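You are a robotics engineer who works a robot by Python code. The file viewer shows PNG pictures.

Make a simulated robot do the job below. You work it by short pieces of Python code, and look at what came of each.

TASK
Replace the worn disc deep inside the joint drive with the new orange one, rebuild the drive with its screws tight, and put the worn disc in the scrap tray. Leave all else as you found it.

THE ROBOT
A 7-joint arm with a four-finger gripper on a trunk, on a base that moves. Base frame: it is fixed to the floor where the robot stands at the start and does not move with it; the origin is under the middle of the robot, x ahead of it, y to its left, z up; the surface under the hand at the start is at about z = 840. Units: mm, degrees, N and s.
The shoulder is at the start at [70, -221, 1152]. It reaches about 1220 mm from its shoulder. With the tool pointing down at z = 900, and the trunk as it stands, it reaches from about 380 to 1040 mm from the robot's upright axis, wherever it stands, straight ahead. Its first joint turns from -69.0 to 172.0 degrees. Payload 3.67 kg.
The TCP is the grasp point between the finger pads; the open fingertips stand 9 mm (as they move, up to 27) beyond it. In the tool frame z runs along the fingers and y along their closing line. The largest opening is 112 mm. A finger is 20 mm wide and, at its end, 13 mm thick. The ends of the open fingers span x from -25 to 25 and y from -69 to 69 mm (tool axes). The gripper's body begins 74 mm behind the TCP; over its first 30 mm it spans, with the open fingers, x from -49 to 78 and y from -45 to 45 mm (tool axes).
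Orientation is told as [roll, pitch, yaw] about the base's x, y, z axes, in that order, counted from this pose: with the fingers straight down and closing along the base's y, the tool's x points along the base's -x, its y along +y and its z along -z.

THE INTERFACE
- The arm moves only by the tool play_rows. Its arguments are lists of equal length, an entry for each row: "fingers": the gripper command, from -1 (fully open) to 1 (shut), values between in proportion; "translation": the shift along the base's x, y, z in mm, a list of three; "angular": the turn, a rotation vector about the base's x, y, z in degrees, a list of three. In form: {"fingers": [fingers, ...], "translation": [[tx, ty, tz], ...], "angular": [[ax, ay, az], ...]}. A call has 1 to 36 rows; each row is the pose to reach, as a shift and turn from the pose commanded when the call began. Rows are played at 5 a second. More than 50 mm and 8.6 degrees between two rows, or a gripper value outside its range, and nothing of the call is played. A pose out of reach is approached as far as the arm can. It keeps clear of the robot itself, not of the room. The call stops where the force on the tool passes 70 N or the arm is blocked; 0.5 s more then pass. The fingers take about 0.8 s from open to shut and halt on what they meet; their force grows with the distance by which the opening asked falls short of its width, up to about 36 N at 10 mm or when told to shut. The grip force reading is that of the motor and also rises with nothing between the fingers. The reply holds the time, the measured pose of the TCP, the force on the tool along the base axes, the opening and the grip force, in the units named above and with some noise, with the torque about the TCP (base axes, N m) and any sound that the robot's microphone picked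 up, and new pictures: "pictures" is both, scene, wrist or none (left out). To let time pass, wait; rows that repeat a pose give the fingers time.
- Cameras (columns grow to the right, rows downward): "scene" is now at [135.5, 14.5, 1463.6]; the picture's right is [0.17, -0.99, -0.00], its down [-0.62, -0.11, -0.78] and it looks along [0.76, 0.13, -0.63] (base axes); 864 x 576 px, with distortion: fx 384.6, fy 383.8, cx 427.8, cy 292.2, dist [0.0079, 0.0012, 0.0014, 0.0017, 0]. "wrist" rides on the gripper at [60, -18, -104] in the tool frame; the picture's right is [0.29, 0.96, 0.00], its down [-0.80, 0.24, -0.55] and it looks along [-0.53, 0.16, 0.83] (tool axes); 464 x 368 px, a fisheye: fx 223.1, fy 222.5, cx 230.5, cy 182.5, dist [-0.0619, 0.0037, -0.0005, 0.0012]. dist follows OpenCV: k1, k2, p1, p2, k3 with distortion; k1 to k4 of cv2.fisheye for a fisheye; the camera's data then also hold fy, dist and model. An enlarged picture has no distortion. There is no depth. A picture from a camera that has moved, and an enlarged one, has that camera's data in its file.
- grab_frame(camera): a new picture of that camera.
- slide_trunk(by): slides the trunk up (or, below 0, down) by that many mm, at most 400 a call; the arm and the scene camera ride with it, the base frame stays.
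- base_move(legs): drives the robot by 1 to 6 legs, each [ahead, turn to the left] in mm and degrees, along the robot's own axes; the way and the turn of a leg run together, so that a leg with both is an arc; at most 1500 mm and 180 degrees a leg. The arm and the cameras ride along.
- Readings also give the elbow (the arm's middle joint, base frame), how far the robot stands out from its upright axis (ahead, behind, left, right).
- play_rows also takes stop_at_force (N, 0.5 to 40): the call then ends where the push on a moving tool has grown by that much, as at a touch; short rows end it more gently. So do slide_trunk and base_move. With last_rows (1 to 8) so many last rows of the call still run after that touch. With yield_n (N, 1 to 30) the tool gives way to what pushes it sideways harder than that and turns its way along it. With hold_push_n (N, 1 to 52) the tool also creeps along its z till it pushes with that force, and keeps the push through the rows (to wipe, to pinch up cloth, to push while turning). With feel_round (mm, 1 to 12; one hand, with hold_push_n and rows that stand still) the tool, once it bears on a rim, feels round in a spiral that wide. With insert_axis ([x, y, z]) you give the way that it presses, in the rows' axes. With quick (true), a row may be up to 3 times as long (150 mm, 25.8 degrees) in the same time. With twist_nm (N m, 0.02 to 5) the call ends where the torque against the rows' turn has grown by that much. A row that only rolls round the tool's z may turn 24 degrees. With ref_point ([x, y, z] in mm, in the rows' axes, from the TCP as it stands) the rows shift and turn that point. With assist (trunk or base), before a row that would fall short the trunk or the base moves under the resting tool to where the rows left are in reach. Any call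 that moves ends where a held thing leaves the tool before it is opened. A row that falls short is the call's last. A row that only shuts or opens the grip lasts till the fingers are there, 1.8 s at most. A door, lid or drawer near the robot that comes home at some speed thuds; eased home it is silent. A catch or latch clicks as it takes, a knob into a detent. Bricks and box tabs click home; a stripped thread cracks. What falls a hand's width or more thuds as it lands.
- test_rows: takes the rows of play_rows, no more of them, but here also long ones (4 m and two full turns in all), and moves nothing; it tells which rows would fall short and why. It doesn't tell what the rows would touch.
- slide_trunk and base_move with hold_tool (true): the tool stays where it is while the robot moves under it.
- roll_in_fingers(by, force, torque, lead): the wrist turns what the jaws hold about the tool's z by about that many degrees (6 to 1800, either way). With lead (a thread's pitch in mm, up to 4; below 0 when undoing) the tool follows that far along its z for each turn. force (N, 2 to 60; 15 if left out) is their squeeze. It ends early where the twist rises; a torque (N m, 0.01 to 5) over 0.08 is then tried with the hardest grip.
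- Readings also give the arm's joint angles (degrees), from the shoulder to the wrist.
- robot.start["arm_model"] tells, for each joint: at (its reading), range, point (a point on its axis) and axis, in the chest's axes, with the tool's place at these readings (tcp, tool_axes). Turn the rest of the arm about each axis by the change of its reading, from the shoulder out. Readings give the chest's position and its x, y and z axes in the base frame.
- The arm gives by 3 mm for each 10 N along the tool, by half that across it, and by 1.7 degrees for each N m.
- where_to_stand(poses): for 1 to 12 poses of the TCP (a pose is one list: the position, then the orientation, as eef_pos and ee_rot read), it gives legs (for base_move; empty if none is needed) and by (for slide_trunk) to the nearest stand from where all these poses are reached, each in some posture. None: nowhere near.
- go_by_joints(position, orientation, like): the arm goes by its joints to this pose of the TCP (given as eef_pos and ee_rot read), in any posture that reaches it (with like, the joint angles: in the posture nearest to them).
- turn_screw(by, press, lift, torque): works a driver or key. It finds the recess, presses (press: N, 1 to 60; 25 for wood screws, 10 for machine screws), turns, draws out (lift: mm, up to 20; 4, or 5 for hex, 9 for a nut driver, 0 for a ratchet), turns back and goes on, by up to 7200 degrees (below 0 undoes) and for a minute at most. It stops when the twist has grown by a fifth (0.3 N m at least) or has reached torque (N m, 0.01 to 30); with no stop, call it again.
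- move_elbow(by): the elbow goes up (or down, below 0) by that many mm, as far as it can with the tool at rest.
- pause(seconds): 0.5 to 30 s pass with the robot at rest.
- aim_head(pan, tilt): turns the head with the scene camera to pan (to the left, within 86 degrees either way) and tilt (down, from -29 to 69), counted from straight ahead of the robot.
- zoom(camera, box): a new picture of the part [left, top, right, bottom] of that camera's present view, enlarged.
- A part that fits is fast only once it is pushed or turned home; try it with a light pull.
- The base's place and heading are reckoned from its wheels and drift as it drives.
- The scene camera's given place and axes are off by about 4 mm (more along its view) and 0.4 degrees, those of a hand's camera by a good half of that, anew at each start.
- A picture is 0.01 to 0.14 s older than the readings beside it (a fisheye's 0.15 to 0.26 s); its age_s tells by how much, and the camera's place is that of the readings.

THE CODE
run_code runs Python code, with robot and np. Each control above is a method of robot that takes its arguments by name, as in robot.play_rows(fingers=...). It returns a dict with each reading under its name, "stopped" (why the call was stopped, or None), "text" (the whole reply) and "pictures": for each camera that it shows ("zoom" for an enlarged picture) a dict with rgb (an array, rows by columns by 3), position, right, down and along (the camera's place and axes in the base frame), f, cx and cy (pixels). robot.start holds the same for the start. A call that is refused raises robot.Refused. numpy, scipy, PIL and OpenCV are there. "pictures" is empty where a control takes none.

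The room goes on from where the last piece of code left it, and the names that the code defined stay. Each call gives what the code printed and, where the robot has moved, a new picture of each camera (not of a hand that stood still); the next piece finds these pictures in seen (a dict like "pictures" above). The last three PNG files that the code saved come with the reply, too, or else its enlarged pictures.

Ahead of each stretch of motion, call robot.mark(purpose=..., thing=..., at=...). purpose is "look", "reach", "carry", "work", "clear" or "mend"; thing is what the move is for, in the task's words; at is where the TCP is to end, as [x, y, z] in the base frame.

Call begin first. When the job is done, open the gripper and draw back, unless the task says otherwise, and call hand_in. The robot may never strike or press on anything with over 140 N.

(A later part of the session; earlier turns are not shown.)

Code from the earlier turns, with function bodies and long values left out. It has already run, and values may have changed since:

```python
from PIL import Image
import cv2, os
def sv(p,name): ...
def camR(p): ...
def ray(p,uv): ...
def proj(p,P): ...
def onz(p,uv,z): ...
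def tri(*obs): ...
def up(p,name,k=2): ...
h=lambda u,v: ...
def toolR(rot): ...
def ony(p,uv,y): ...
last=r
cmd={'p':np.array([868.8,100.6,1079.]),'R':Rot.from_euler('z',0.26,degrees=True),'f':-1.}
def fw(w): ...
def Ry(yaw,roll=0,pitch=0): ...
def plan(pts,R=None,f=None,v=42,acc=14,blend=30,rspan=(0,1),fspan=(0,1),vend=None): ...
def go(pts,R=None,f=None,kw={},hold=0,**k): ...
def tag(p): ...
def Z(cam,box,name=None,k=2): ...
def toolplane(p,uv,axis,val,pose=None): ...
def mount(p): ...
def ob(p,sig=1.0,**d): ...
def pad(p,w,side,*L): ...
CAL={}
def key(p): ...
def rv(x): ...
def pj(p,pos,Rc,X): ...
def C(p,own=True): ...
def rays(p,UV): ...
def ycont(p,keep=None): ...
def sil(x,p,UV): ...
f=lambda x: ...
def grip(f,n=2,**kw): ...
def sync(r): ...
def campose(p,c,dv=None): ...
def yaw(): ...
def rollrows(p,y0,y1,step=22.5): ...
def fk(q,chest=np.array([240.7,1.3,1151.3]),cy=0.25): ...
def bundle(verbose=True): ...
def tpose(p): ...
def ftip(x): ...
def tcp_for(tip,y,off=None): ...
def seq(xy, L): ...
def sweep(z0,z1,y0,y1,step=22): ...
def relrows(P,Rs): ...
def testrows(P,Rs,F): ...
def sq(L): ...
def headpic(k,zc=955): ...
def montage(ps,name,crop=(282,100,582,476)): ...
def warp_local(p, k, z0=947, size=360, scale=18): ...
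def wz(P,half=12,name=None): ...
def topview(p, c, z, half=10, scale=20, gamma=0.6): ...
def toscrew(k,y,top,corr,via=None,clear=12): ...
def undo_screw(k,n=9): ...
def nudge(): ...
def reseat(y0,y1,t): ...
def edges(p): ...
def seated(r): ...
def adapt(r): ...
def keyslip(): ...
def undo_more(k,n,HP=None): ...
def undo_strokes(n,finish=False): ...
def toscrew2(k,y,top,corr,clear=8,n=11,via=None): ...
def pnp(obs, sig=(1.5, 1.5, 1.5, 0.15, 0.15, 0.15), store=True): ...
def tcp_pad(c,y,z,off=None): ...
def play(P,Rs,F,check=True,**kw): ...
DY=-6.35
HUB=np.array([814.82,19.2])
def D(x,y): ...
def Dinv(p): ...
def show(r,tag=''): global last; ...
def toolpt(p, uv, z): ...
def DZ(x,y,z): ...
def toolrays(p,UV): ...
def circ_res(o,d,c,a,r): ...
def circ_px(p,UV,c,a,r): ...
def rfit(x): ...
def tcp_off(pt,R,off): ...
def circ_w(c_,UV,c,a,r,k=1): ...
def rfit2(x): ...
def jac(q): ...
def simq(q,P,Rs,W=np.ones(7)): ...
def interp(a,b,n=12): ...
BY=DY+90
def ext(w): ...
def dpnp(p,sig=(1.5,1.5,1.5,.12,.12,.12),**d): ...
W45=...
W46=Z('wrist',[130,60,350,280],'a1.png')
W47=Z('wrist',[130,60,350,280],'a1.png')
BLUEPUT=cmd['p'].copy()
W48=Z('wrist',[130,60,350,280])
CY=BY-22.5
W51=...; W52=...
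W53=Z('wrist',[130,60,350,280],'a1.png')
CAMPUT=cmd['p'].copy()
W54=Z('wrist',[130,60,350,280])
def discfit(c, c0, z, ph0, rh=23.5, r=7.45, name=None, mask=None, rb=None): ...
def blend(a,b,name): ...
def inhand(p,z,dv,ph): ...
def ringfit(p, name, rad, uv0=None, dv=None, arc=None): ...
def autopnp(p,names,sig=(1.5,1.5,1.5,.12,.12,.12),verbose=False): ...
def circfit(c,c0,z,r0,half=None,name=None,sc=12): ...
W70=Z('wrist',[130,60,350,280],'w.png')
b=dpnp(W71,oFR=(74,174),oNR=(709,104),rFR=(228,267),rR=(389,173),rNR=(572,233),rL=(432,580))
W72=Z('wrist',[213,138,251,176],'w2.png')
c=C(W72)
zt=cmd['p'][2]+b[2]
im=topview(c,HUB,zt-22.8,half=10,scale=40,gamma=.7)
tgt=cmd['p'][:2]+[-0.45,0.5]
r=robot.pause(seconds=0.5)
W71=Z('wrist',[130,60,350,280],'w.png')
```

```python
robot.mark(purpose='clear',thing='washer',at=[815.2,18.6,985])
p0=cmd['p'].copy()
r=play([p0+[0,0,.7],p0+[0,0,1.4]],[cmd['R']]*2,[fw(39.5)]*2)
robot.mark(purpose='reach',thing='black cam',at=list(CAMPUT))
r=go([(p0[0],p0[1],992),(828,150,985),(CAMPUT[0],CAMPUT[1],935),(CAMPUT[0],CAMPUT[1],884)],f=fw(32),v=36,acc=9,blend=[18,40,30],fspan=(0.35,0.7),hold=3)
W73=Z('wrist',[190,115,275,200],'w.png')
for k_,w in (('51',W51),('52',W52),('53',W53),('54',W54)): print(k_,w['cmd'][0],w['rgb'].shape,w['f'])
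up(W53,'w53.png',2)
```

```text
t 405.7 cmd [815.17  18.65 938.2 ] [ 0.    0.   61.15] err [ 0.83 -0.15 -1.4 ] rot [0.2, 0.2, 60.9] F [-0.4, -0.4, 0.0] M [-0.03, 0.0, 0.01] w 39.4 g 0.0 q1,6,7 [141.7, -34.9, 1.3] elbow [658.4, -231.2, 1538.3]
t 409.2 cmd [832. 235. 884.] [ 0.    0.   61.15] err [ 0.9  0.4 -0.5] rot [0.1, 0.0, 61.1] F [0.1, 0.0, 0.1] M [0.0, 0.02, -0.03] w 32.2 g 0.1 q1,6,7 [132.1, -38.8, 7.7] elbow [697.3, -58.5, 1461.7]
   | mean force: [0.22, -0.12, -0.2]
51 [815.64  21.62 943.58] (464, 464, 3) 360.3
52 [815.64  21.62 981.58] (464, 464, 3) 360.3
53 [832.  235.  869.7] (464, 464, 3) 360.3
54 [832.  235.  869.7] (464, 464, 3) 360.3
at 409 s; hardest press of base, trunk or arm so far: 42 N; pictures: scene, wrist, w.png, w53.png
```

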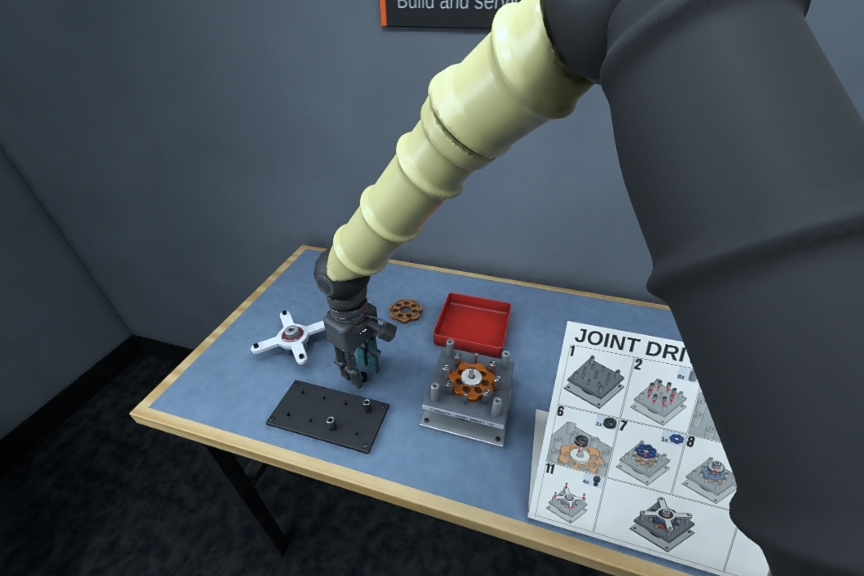

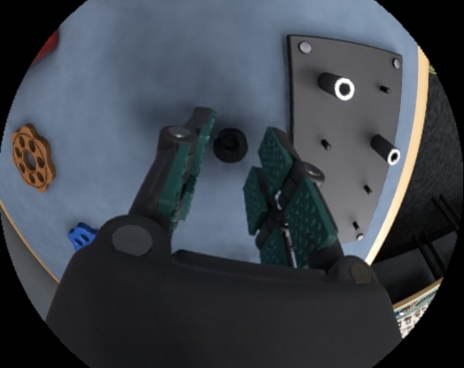

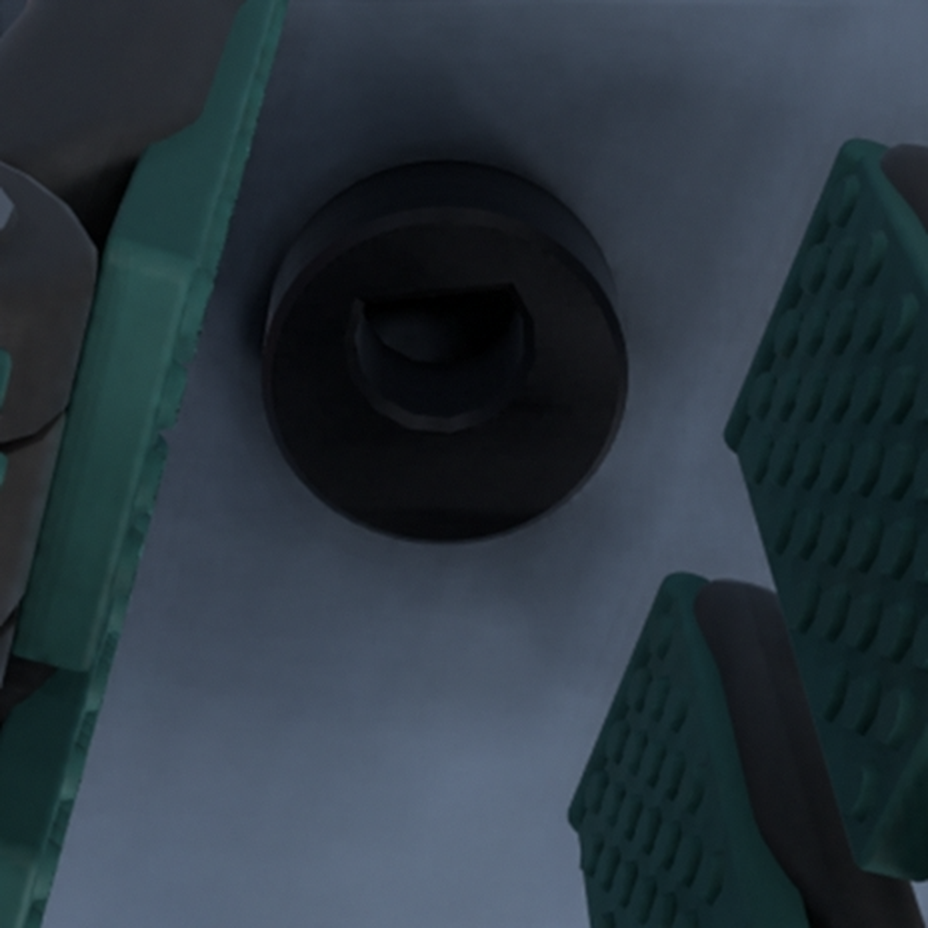

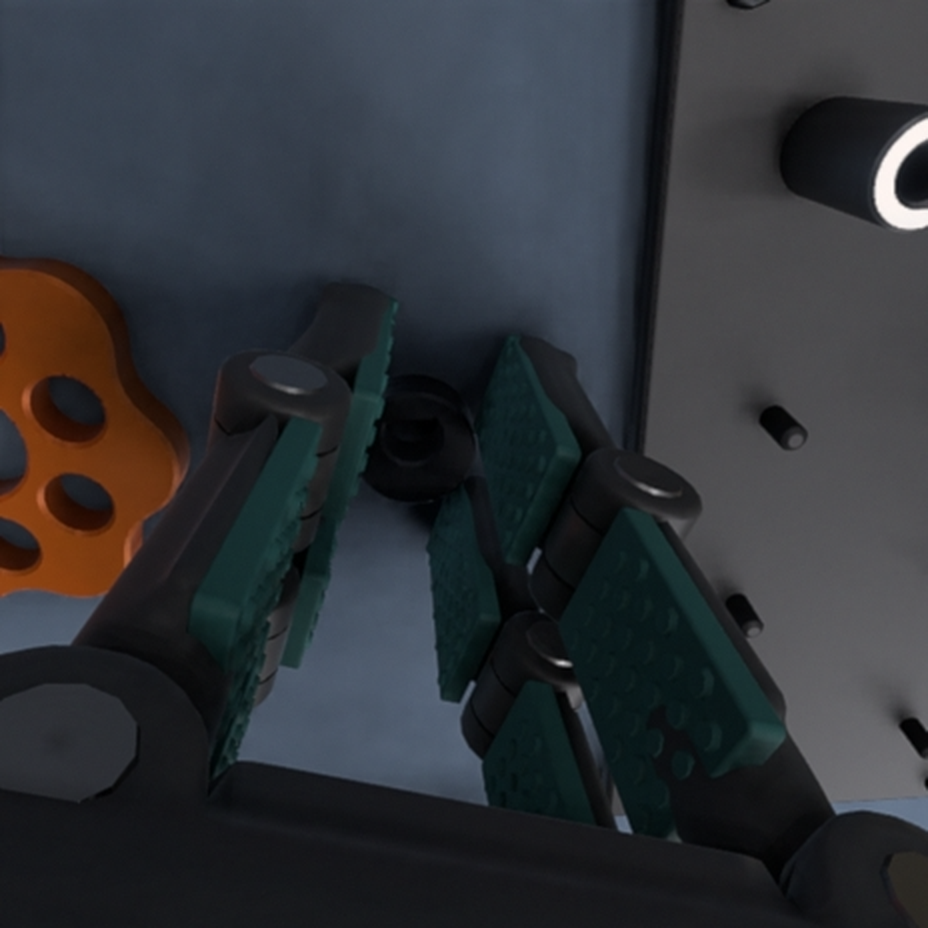

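```python
c=C(W73)
cc,cr=circfit(c,(832,235.3),850.3,11.9,half=16,sc=25);print(cc,cr)
im=topview(c,cc,850.8,half=14,scale=32,gamma=.35);Image.fromarray(im).save('f.png')
c=C(W54);print(circfit(c,(832,235.3),850.3,11.9,half=16,sc=25))
im=topview(c,cc,850.8,half=14,scale=32,gamma=.35);Image.fromarray(im).save('f2.png')
c=C(W51);im=topview(c,D(0.1,2.75),925.3,half=14,scale=32,gamma=.35);Image.fromarray(im).save('f3.png')
```

```text
[832.32 235.68] 11.962441144009727
(array([832.97, 235.49]), np.float64(11.9035910858093))
at 409 s; hardest press of base, trunk or arm so far: 42 N; pictures: f.png, f2.png, f3.png
```

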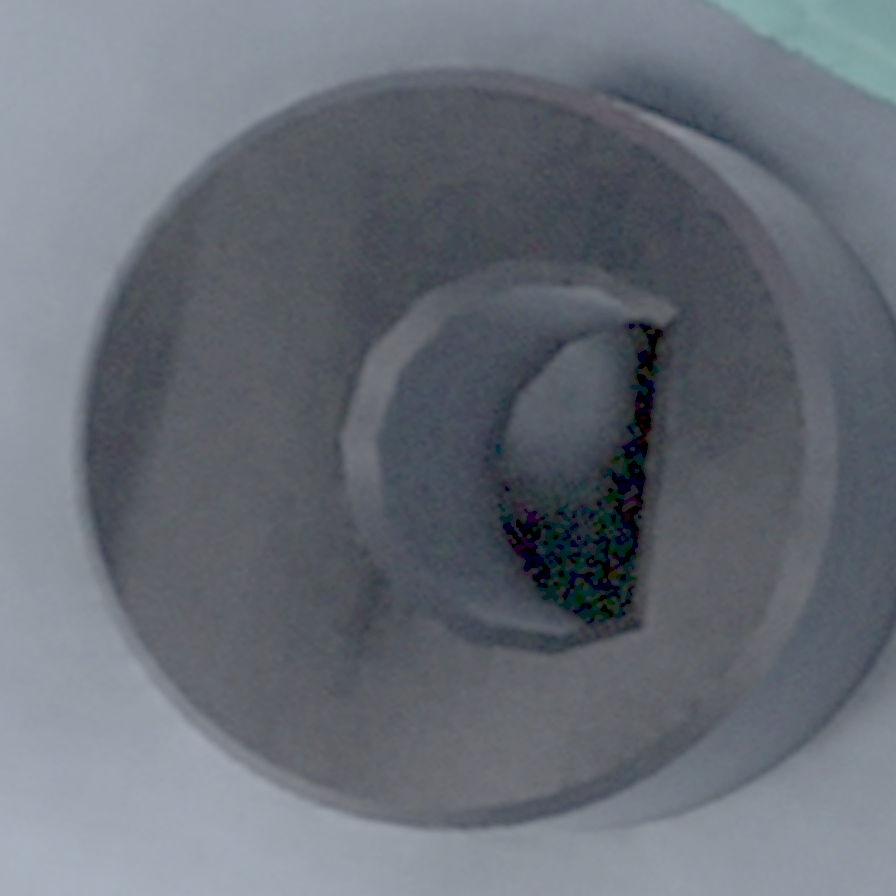

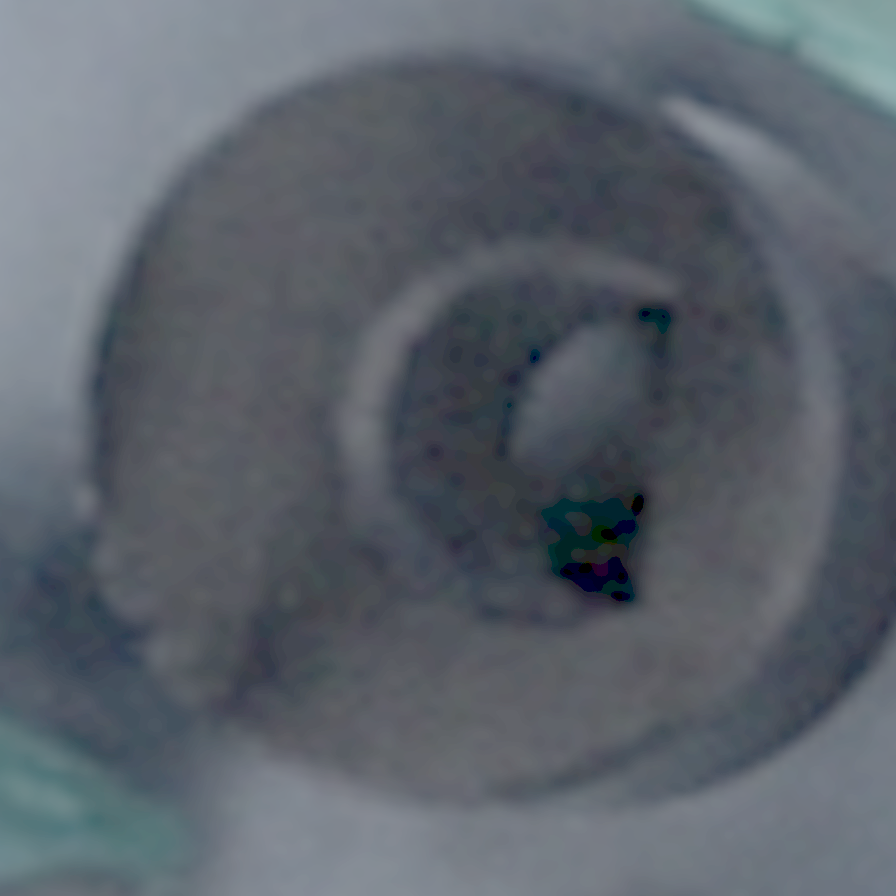

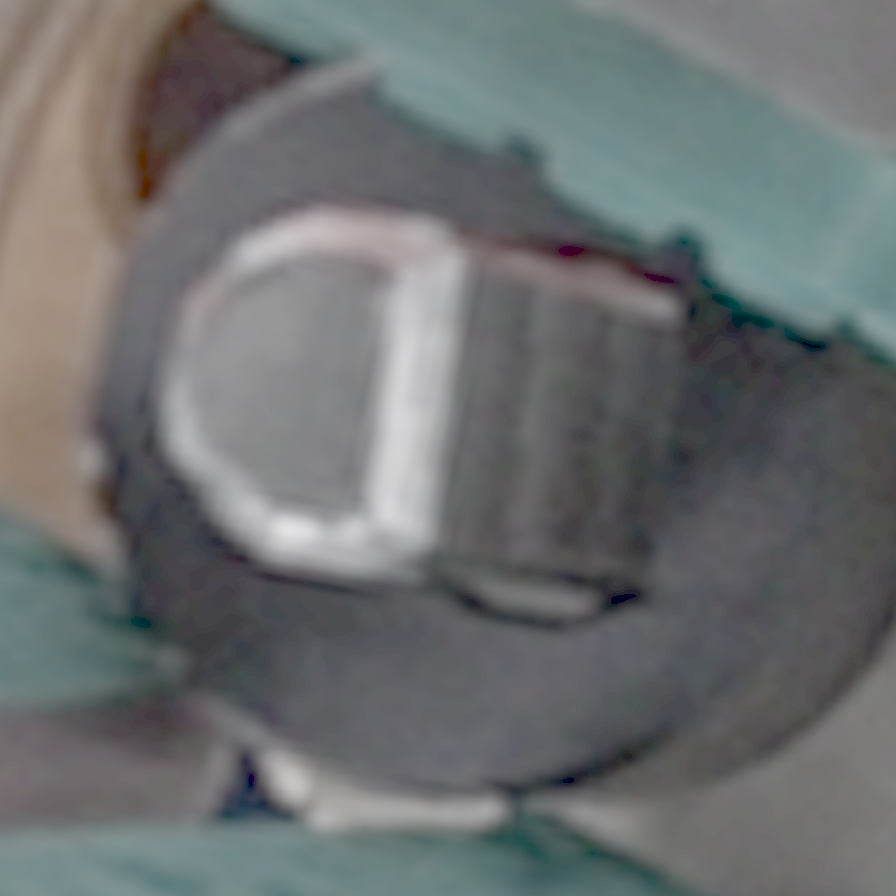

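```python
CG=tcp_pad(cc,CY,869.7)
r=go([CG],v=8,acc=5)
r=grip(fw(13),3)
W74=Z('wrist',[190,115,275,200],'w0.png')
t0=tcp_pad(D(0.1,2.85),CY,944.7)+[0.5,-0.3,0]
robot.mark(purpose='carry',thing='black cam',at=t0.tolist())
r=go([(CG[0],CG[1],935),(828,150,992),(t0[0],t0[1],992),(t0[0],t0[1],975)],v=38,acc=11,blend=[35,35,14],hold=3)
W75=Z('wrist',[130,60,350,280],'w.png')
W76=Z('wrist',[205,128,260,183],'w2.png')
```

```text
t 410.5 cmd [832.21 235.28 869.7 ] [ 0.    0.   61.15] err [-1.71  0.72 -0.1 ] rot [0.1, 0.0, 61.1] F [0.1, 0.0, -0.2] M [-0.01, -0.01, -0.01] w 32.2 g 0.1 q1,6,7 [131.3, -37.6, 8.0] elbow [700.2, -52.7, 1454.2]
t 411.4 cmd [832.21 235.28 869.7 ] [ 0.    0.   61.15] err [-1.31  0.82 -0.4 ] rot [0.1, 0.0, 61.1] F [0.9, 0.7, -0.3] M [0.0, 0.01, 0.03] w 21.2 g 25.7 q1,6,7 [131.2, -37.6, 7.9] elbow [700.2, -52.7, 1454.2]
   | mean force: [0.14, -0.13, 0.21]
t 414.5 cmd [815.63  21.32 975.  ] [ 0.    0.   61.15] err [-0.13  2.18 -0.2 ] rot [0.1, -0.1, 61.1] F [-0.2, -0.1, 0.4] M [-0.02, -0.01, -0.02] w 21.2 g 25.7 q1,6,7 [144.3, -38.7, -0.2] elbow [639.9, -248.4, 1552.3]
   | mean force: [-0.15, 0.0, -0.45]
at 415 s; hardest press of base, trunk or arm so far: 42 N; pictures: scene, wrist, w0.png, w.png, w2.png
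```

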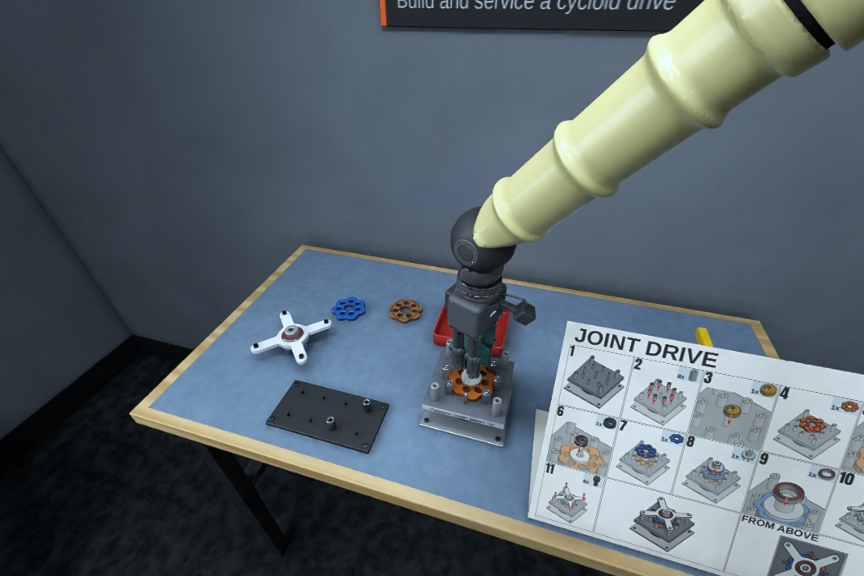

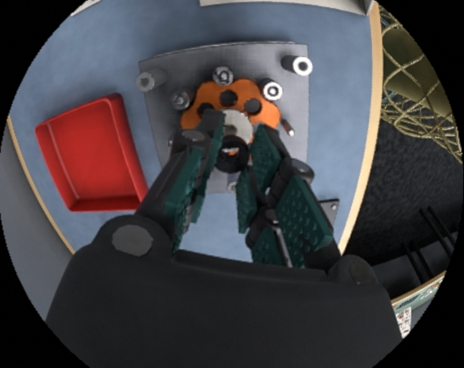

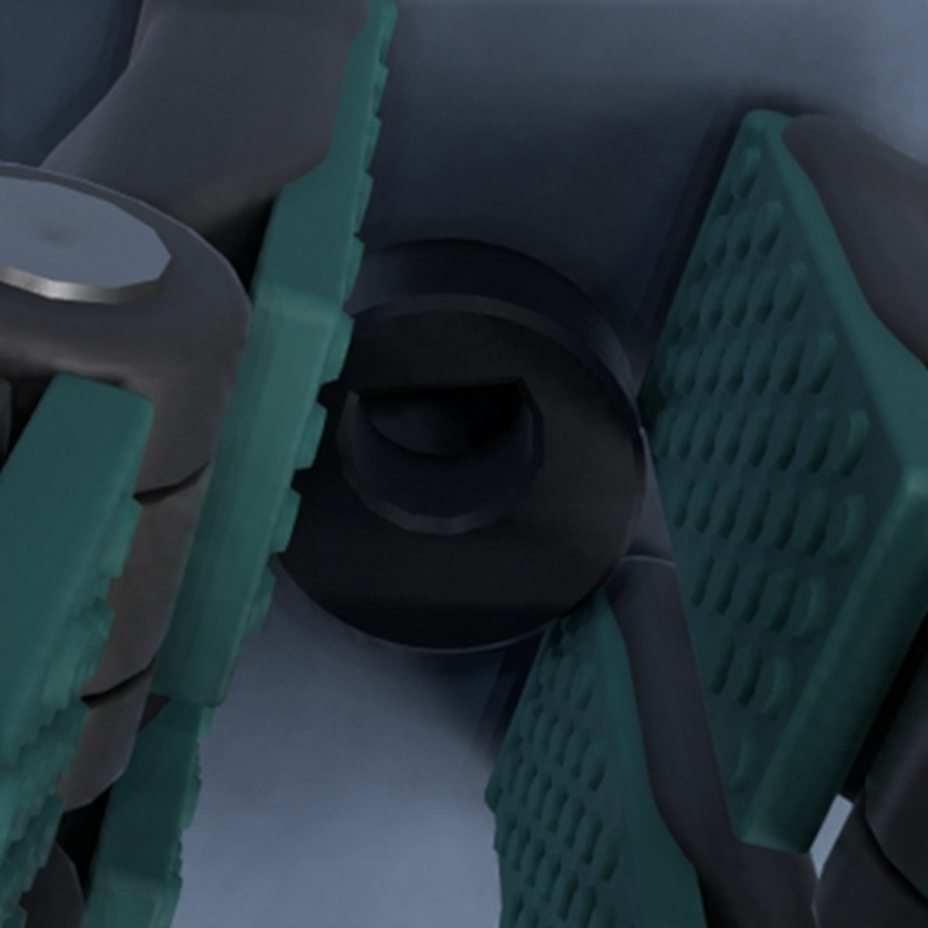

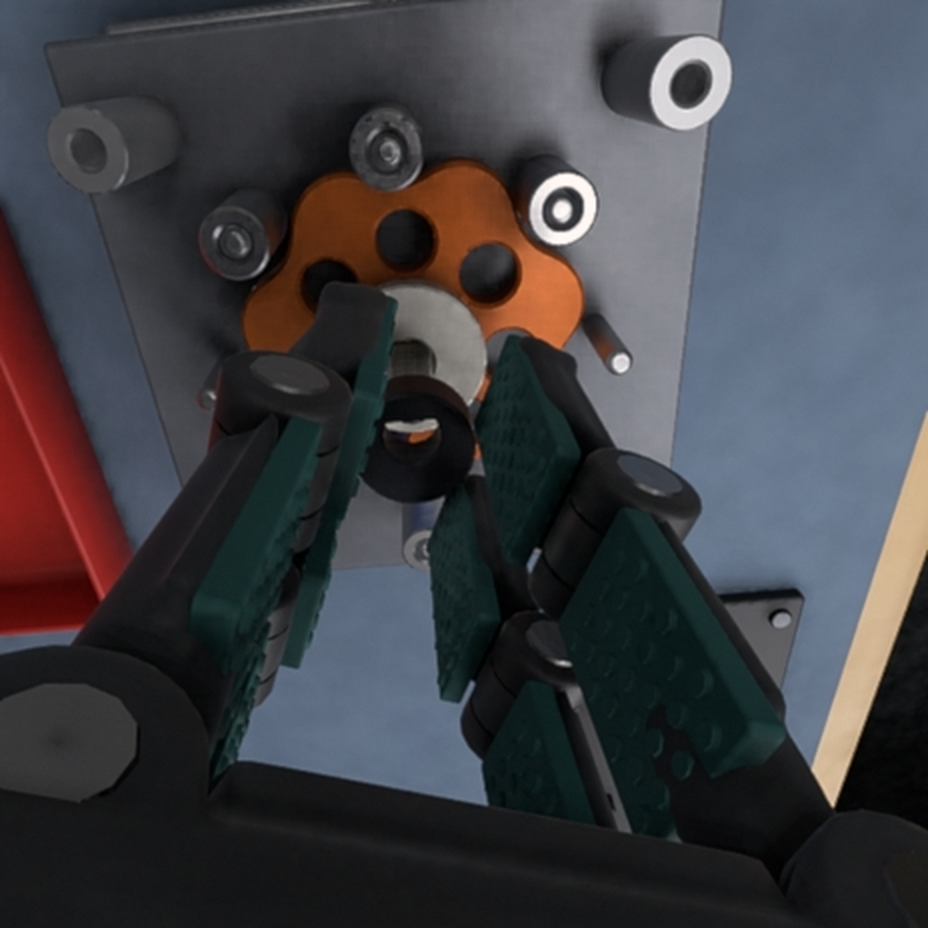

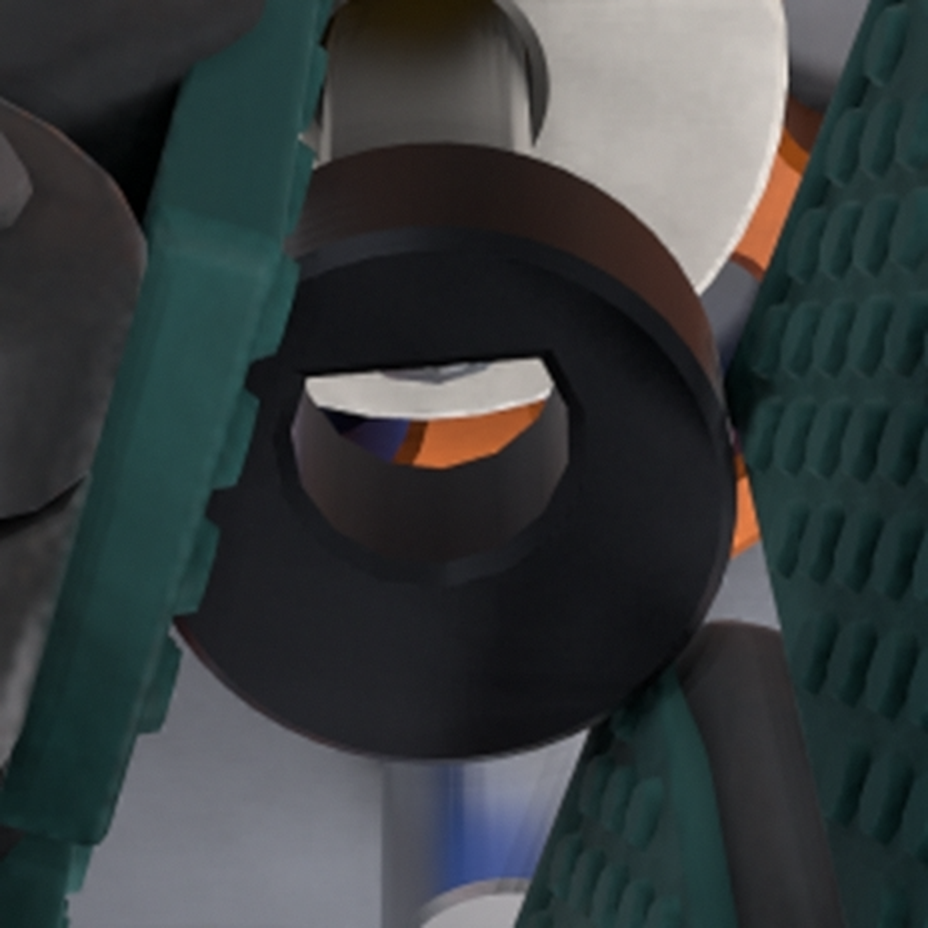

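```python
b=dpnp(W75,oFR=(88,151),oNR=(690,83),rFR=(233,241),rR=(386,150),rNR=(562,209));T=cmd['p']+b[:3];print('now',T)
print('stored 51',CAL['v'].get(key(W51)),'52',CAL['v'].get(key(W52)))
c=C(W76)
print(circfit(c,D(0,3),T[2]-19.4,11.9,half=16,sc=25),D(0,3))
im=topview(c,HUB,T[2]-18.9,half=14,scale=32,gamma=.45)
for r_ in (5.3,6.1): cv2.circle(im,(448,448),int(r_*32),(0,255,0),1)
Image.fromarray(im).save('f.png')
up(W51,'w51.png',2);blend(W51,W75,'b.png')
```

```text
pnp [-0.93  0.12  0.17  0.01 -0.02  0.01] rms px 0.5153935125696701
now [814.7   21.44 975.17]
stored 51 None 52 None
(array([815.01,  21.99]), np.float64(12.002898844343793)) [815.15  22.18]
at 415 s; hardest press of base, trunk or arm so far: 42 N; pictures: f.png, w51.png, b.png
```

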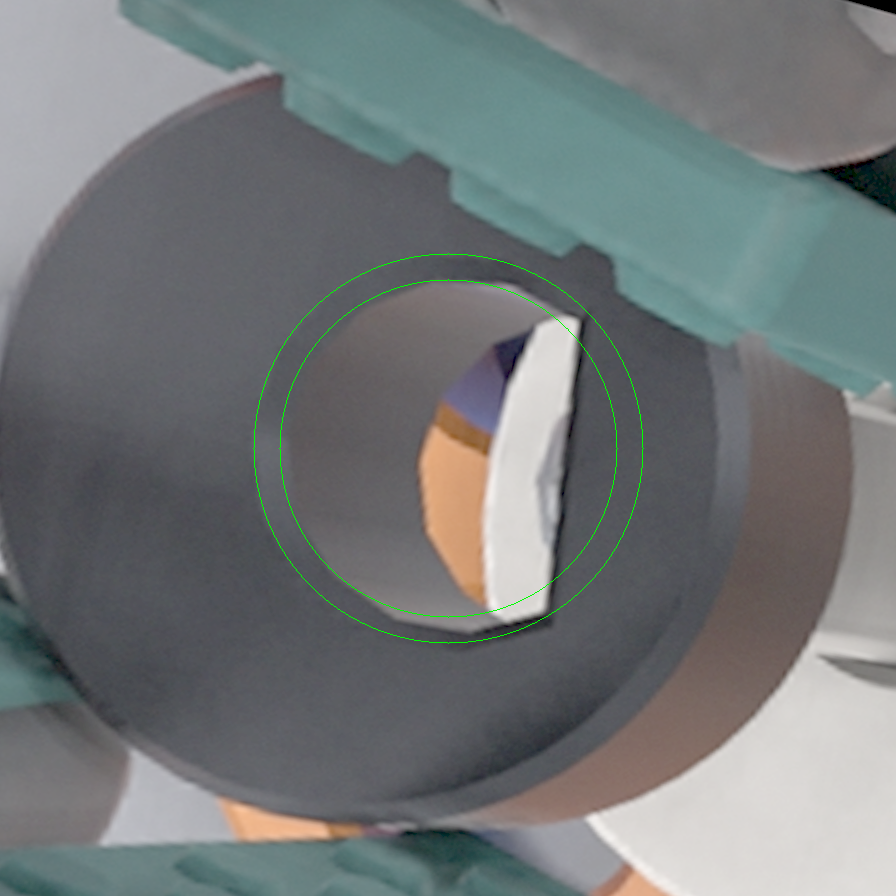

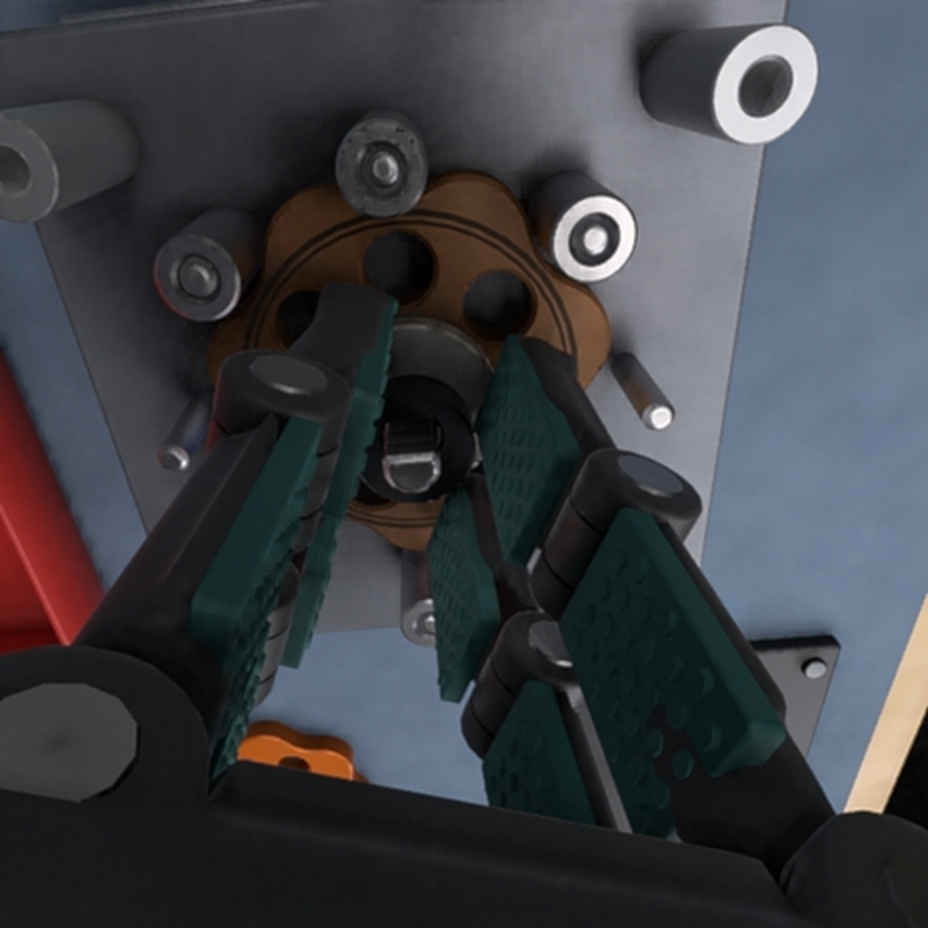

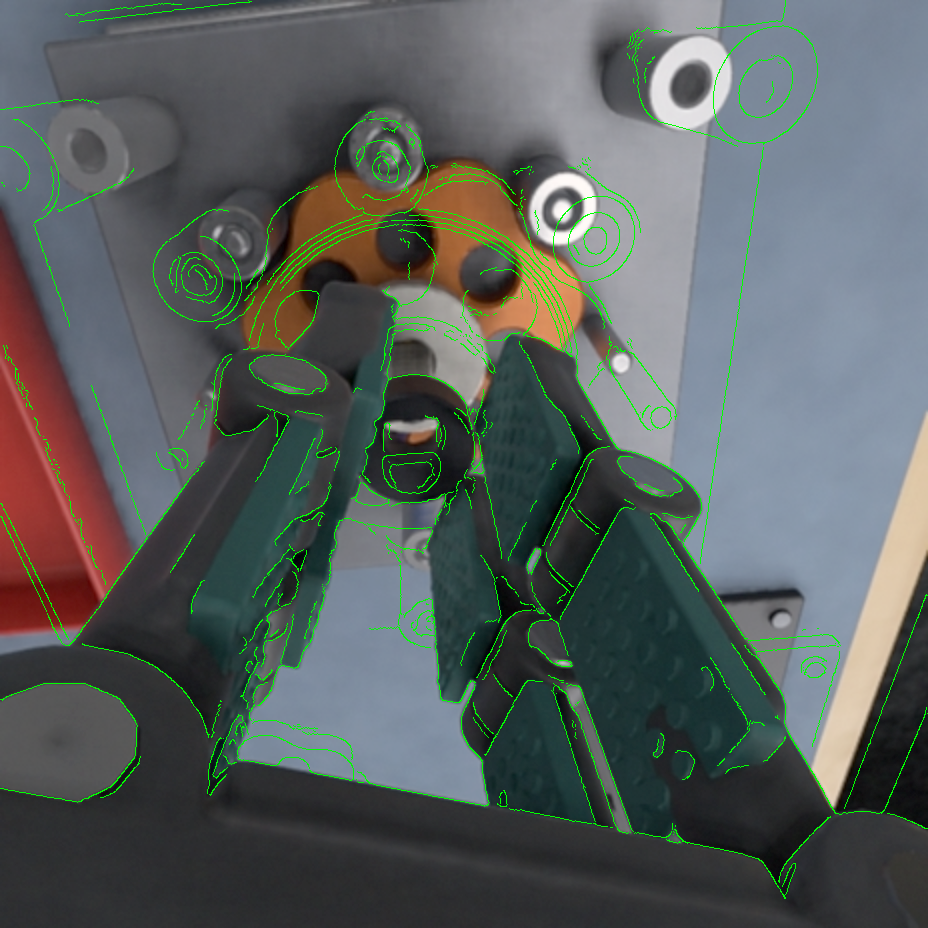

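```python
a=dpnp(W51,oFR=(6,168),oNR=(766,85),rFR=(197,277),rR=(383,168),rNR=(594,238));T51=W51['cmd'][0]+a[:3];print(T51,T)
up(W52,'w52.png',2)
```

```text
pnp [-0.71  0.51  1.42 -0.01 -0.02  0.08] rms px 0.28187468277943734
[814.93  22.13 945.  ] [814.7   21.44 975.17]
at 415 s; hardest press of base, trunk or arm so far: 42 N; pictures: w52.png
```

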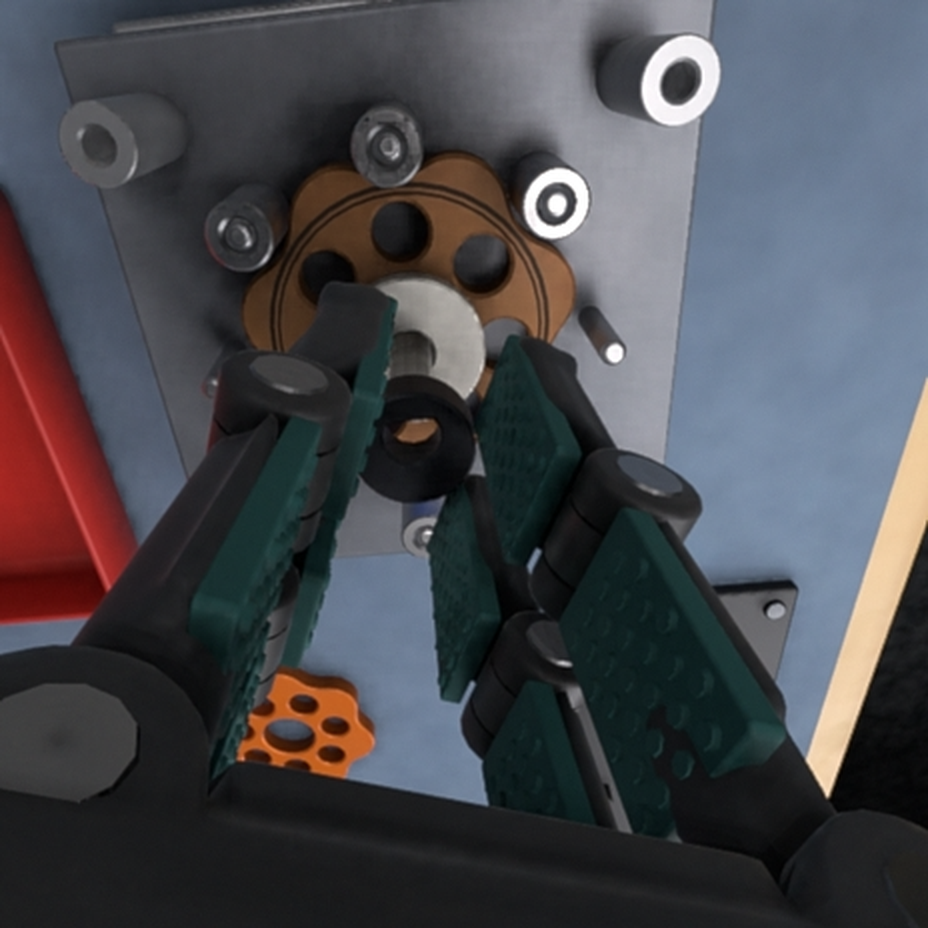

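```python
tgt=cmd['p'][:2]+[0.0,0.55]
r=go([(tgt[0],tgt[1],974),(tgt[0],tgt[1],943.3)],v=4,acc=1.0,blend=.5,kw=dict(stop_at_force=7))
r=robot.pause(seconds=0.5);show(r)
W77=Z('wrist',[130,60,350,280],'w.png');blend(W51,W77,'b.png')
```

```text
t 417.4 cmd [815.63  21.87 944.5 ] [ 0.    0.   61.15] err [ 0.67 -0.17  0.  ] rot [0.1, -0.1, 61.1] F [-1.1, 0.1, 0.1] M [0.05, 0.03, -0.03] w 21.2 g 25.4 q1,6,7 [142.0, -35.6, 1.3] elbow [654.4, -233.5, 1539.1]
   | stopped in row 12: the force on the tool changed by as much as was asked; the commanded pose now lies on the row's line, as far along as the tool got
t 417.9 cmd [815.63  21.87 944.5 ] [ 0.    0.   61.15] err [ 0.67 -0.17  0.  ] rot [0.1, -0.1, 61.1] F [-0.6, 0.3, 0.0] M [0.01, 0.01, 0.02] w 21.2 g 25.9 q1,6,7 [142.0, -35.6, 1.3] elbow [654.4, -233.5, 1539.1]
   | mean force: [-0.67, 0.22, 0.53]
at 418 s; hardest press of base, trunk or arm so far: 42 N; pictures: scene, wrist, w.png, b.png
```

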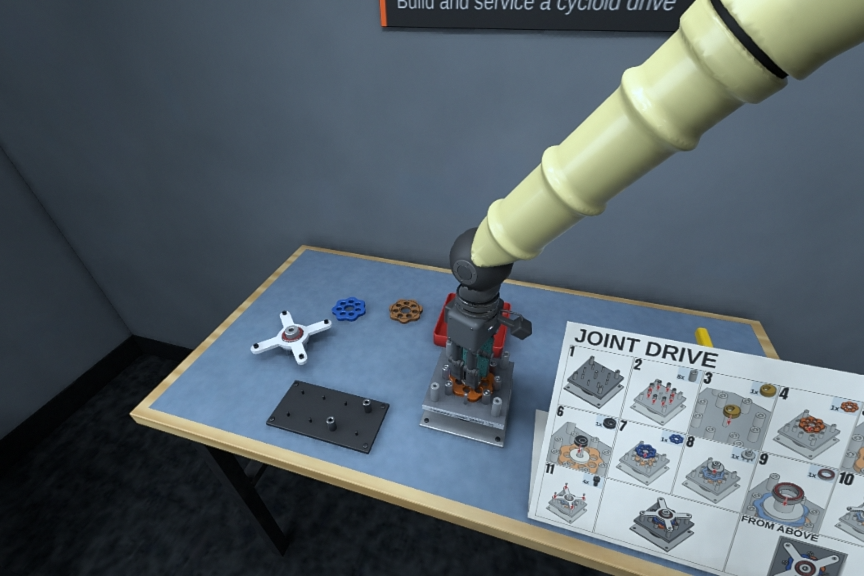

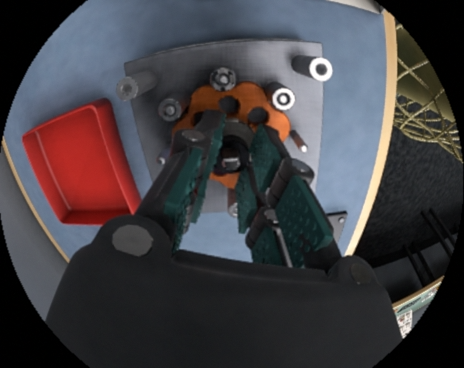

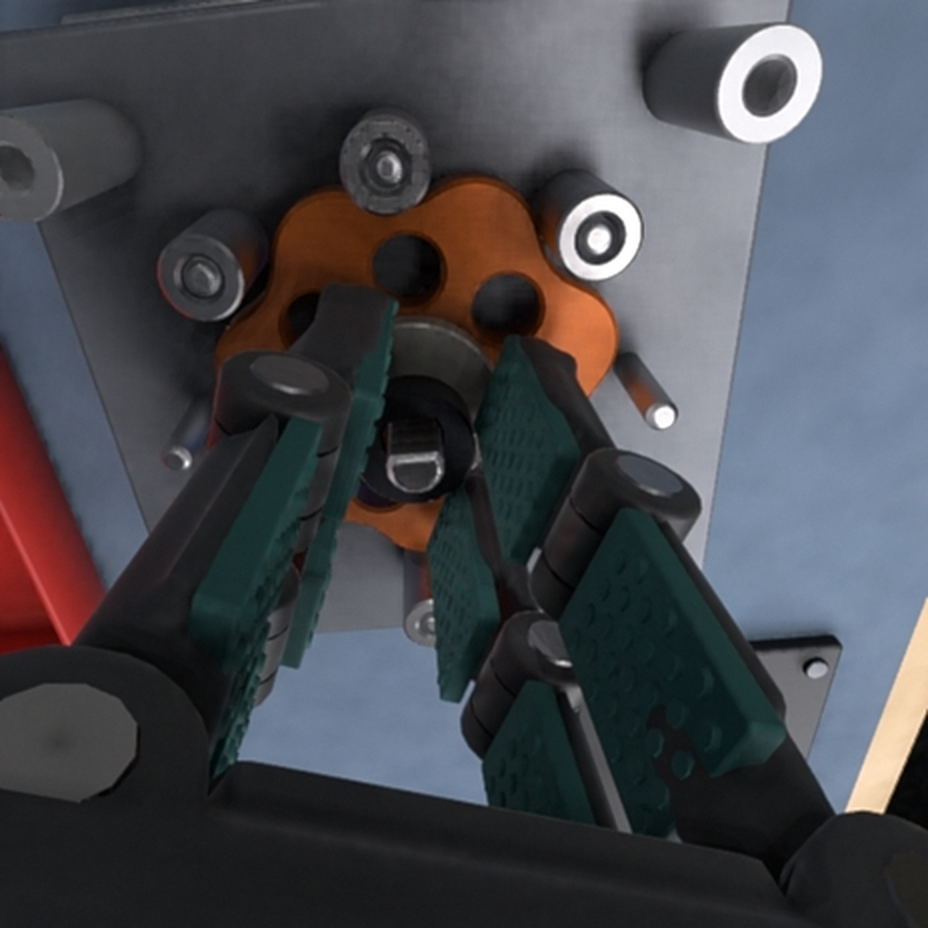

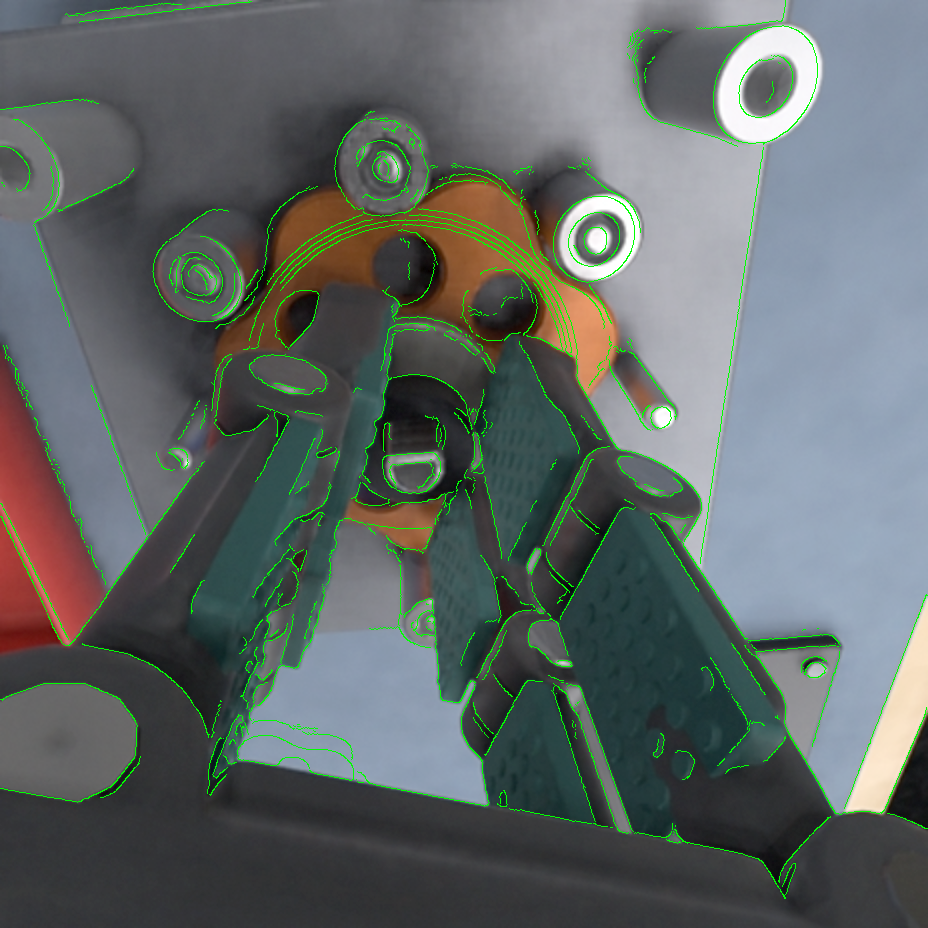

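```python
robot.mark(purpose='clear',thing='black cam',at=[815.6,21.9,985])
p0=cmd['p'].copy()
r=grip(fw(29),2)
robot.mark(purpose='reach',thing='blue disc',at=list(BLUEPUT))
r=go([(p0[0],p0[1],992),(900,150,985),(BLUEPUT[0],BLUEPUT[1],925),(BLUEPUT[0],BLUEPUT[1],878)],R=Ry(BY),f=fw(89),v=40,acc=10,blend=[18,40,30],rspan=(0.2,0.85),fspan=(0.2,0.7),hold=3)
W78=Z('wrist',[130,60,350,280],'w.png')
o=discfit(C(W78),(1025,325),850.0,DY-90,name='f.png');print(o)
for k_,w in (('45',W45),('46',W46),('47',W47),('48',W48)): print(k_,w['cmd'][0],w['rgb'].shape,w['f'])
```

```text
t 418.7 cmd [815.63  21.87 944.5 ] [ 0.    0.   61.15] err [ 0.87 -0.37 -0.2 ] rot [0.1, -0.1, 61.1] F [-1.1, 0.2, 0.1] M [0.01, 0.0, -0.03] w 28.4 g 0.0 q1,6,7 [142.0, -35.6, 1.2] elbow [654.4, -233.5, 1539.1]
   | mean force: [-0.34, -0.1, 0.09]
t 422.7 cmd [1025.  325.  878.] [ 0.    0.   83.65] err [-0.2 -0.9 -0.3] rot [-0.1, 0.1, 83.5] F [0.1, 1.0, 0.0] M [-0.02, 0.02, 0.04] w 89.3 g 0.0 q1,6,7 [111.8, -61.6, -25.9] elbow [771.3, -25.8, 1304.9]
   | mean force: [0.1, -0.23, 0.33]
(array([1025.97,  327.05]), np.float64(-96.28604110713556), np.float64(23.319258714767265), np.float64(6.622288775693173), np.float64(-11.093615778572506))
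45 [815.6   19.05 938.22] (464, 464, 3) 360.3
46 [815.6   19.05 976.22] (464, 464, 3) 360.3
47 [1025.   325.   862.5] (464, 464, 3) 360.3
48 [1025.   325.   862.5] (464, 464, 3) 360.3
at 423 s; hardest press of base, trunk or arm so far: 42 N; pictures: scene, wrist, w.png, f.png
```

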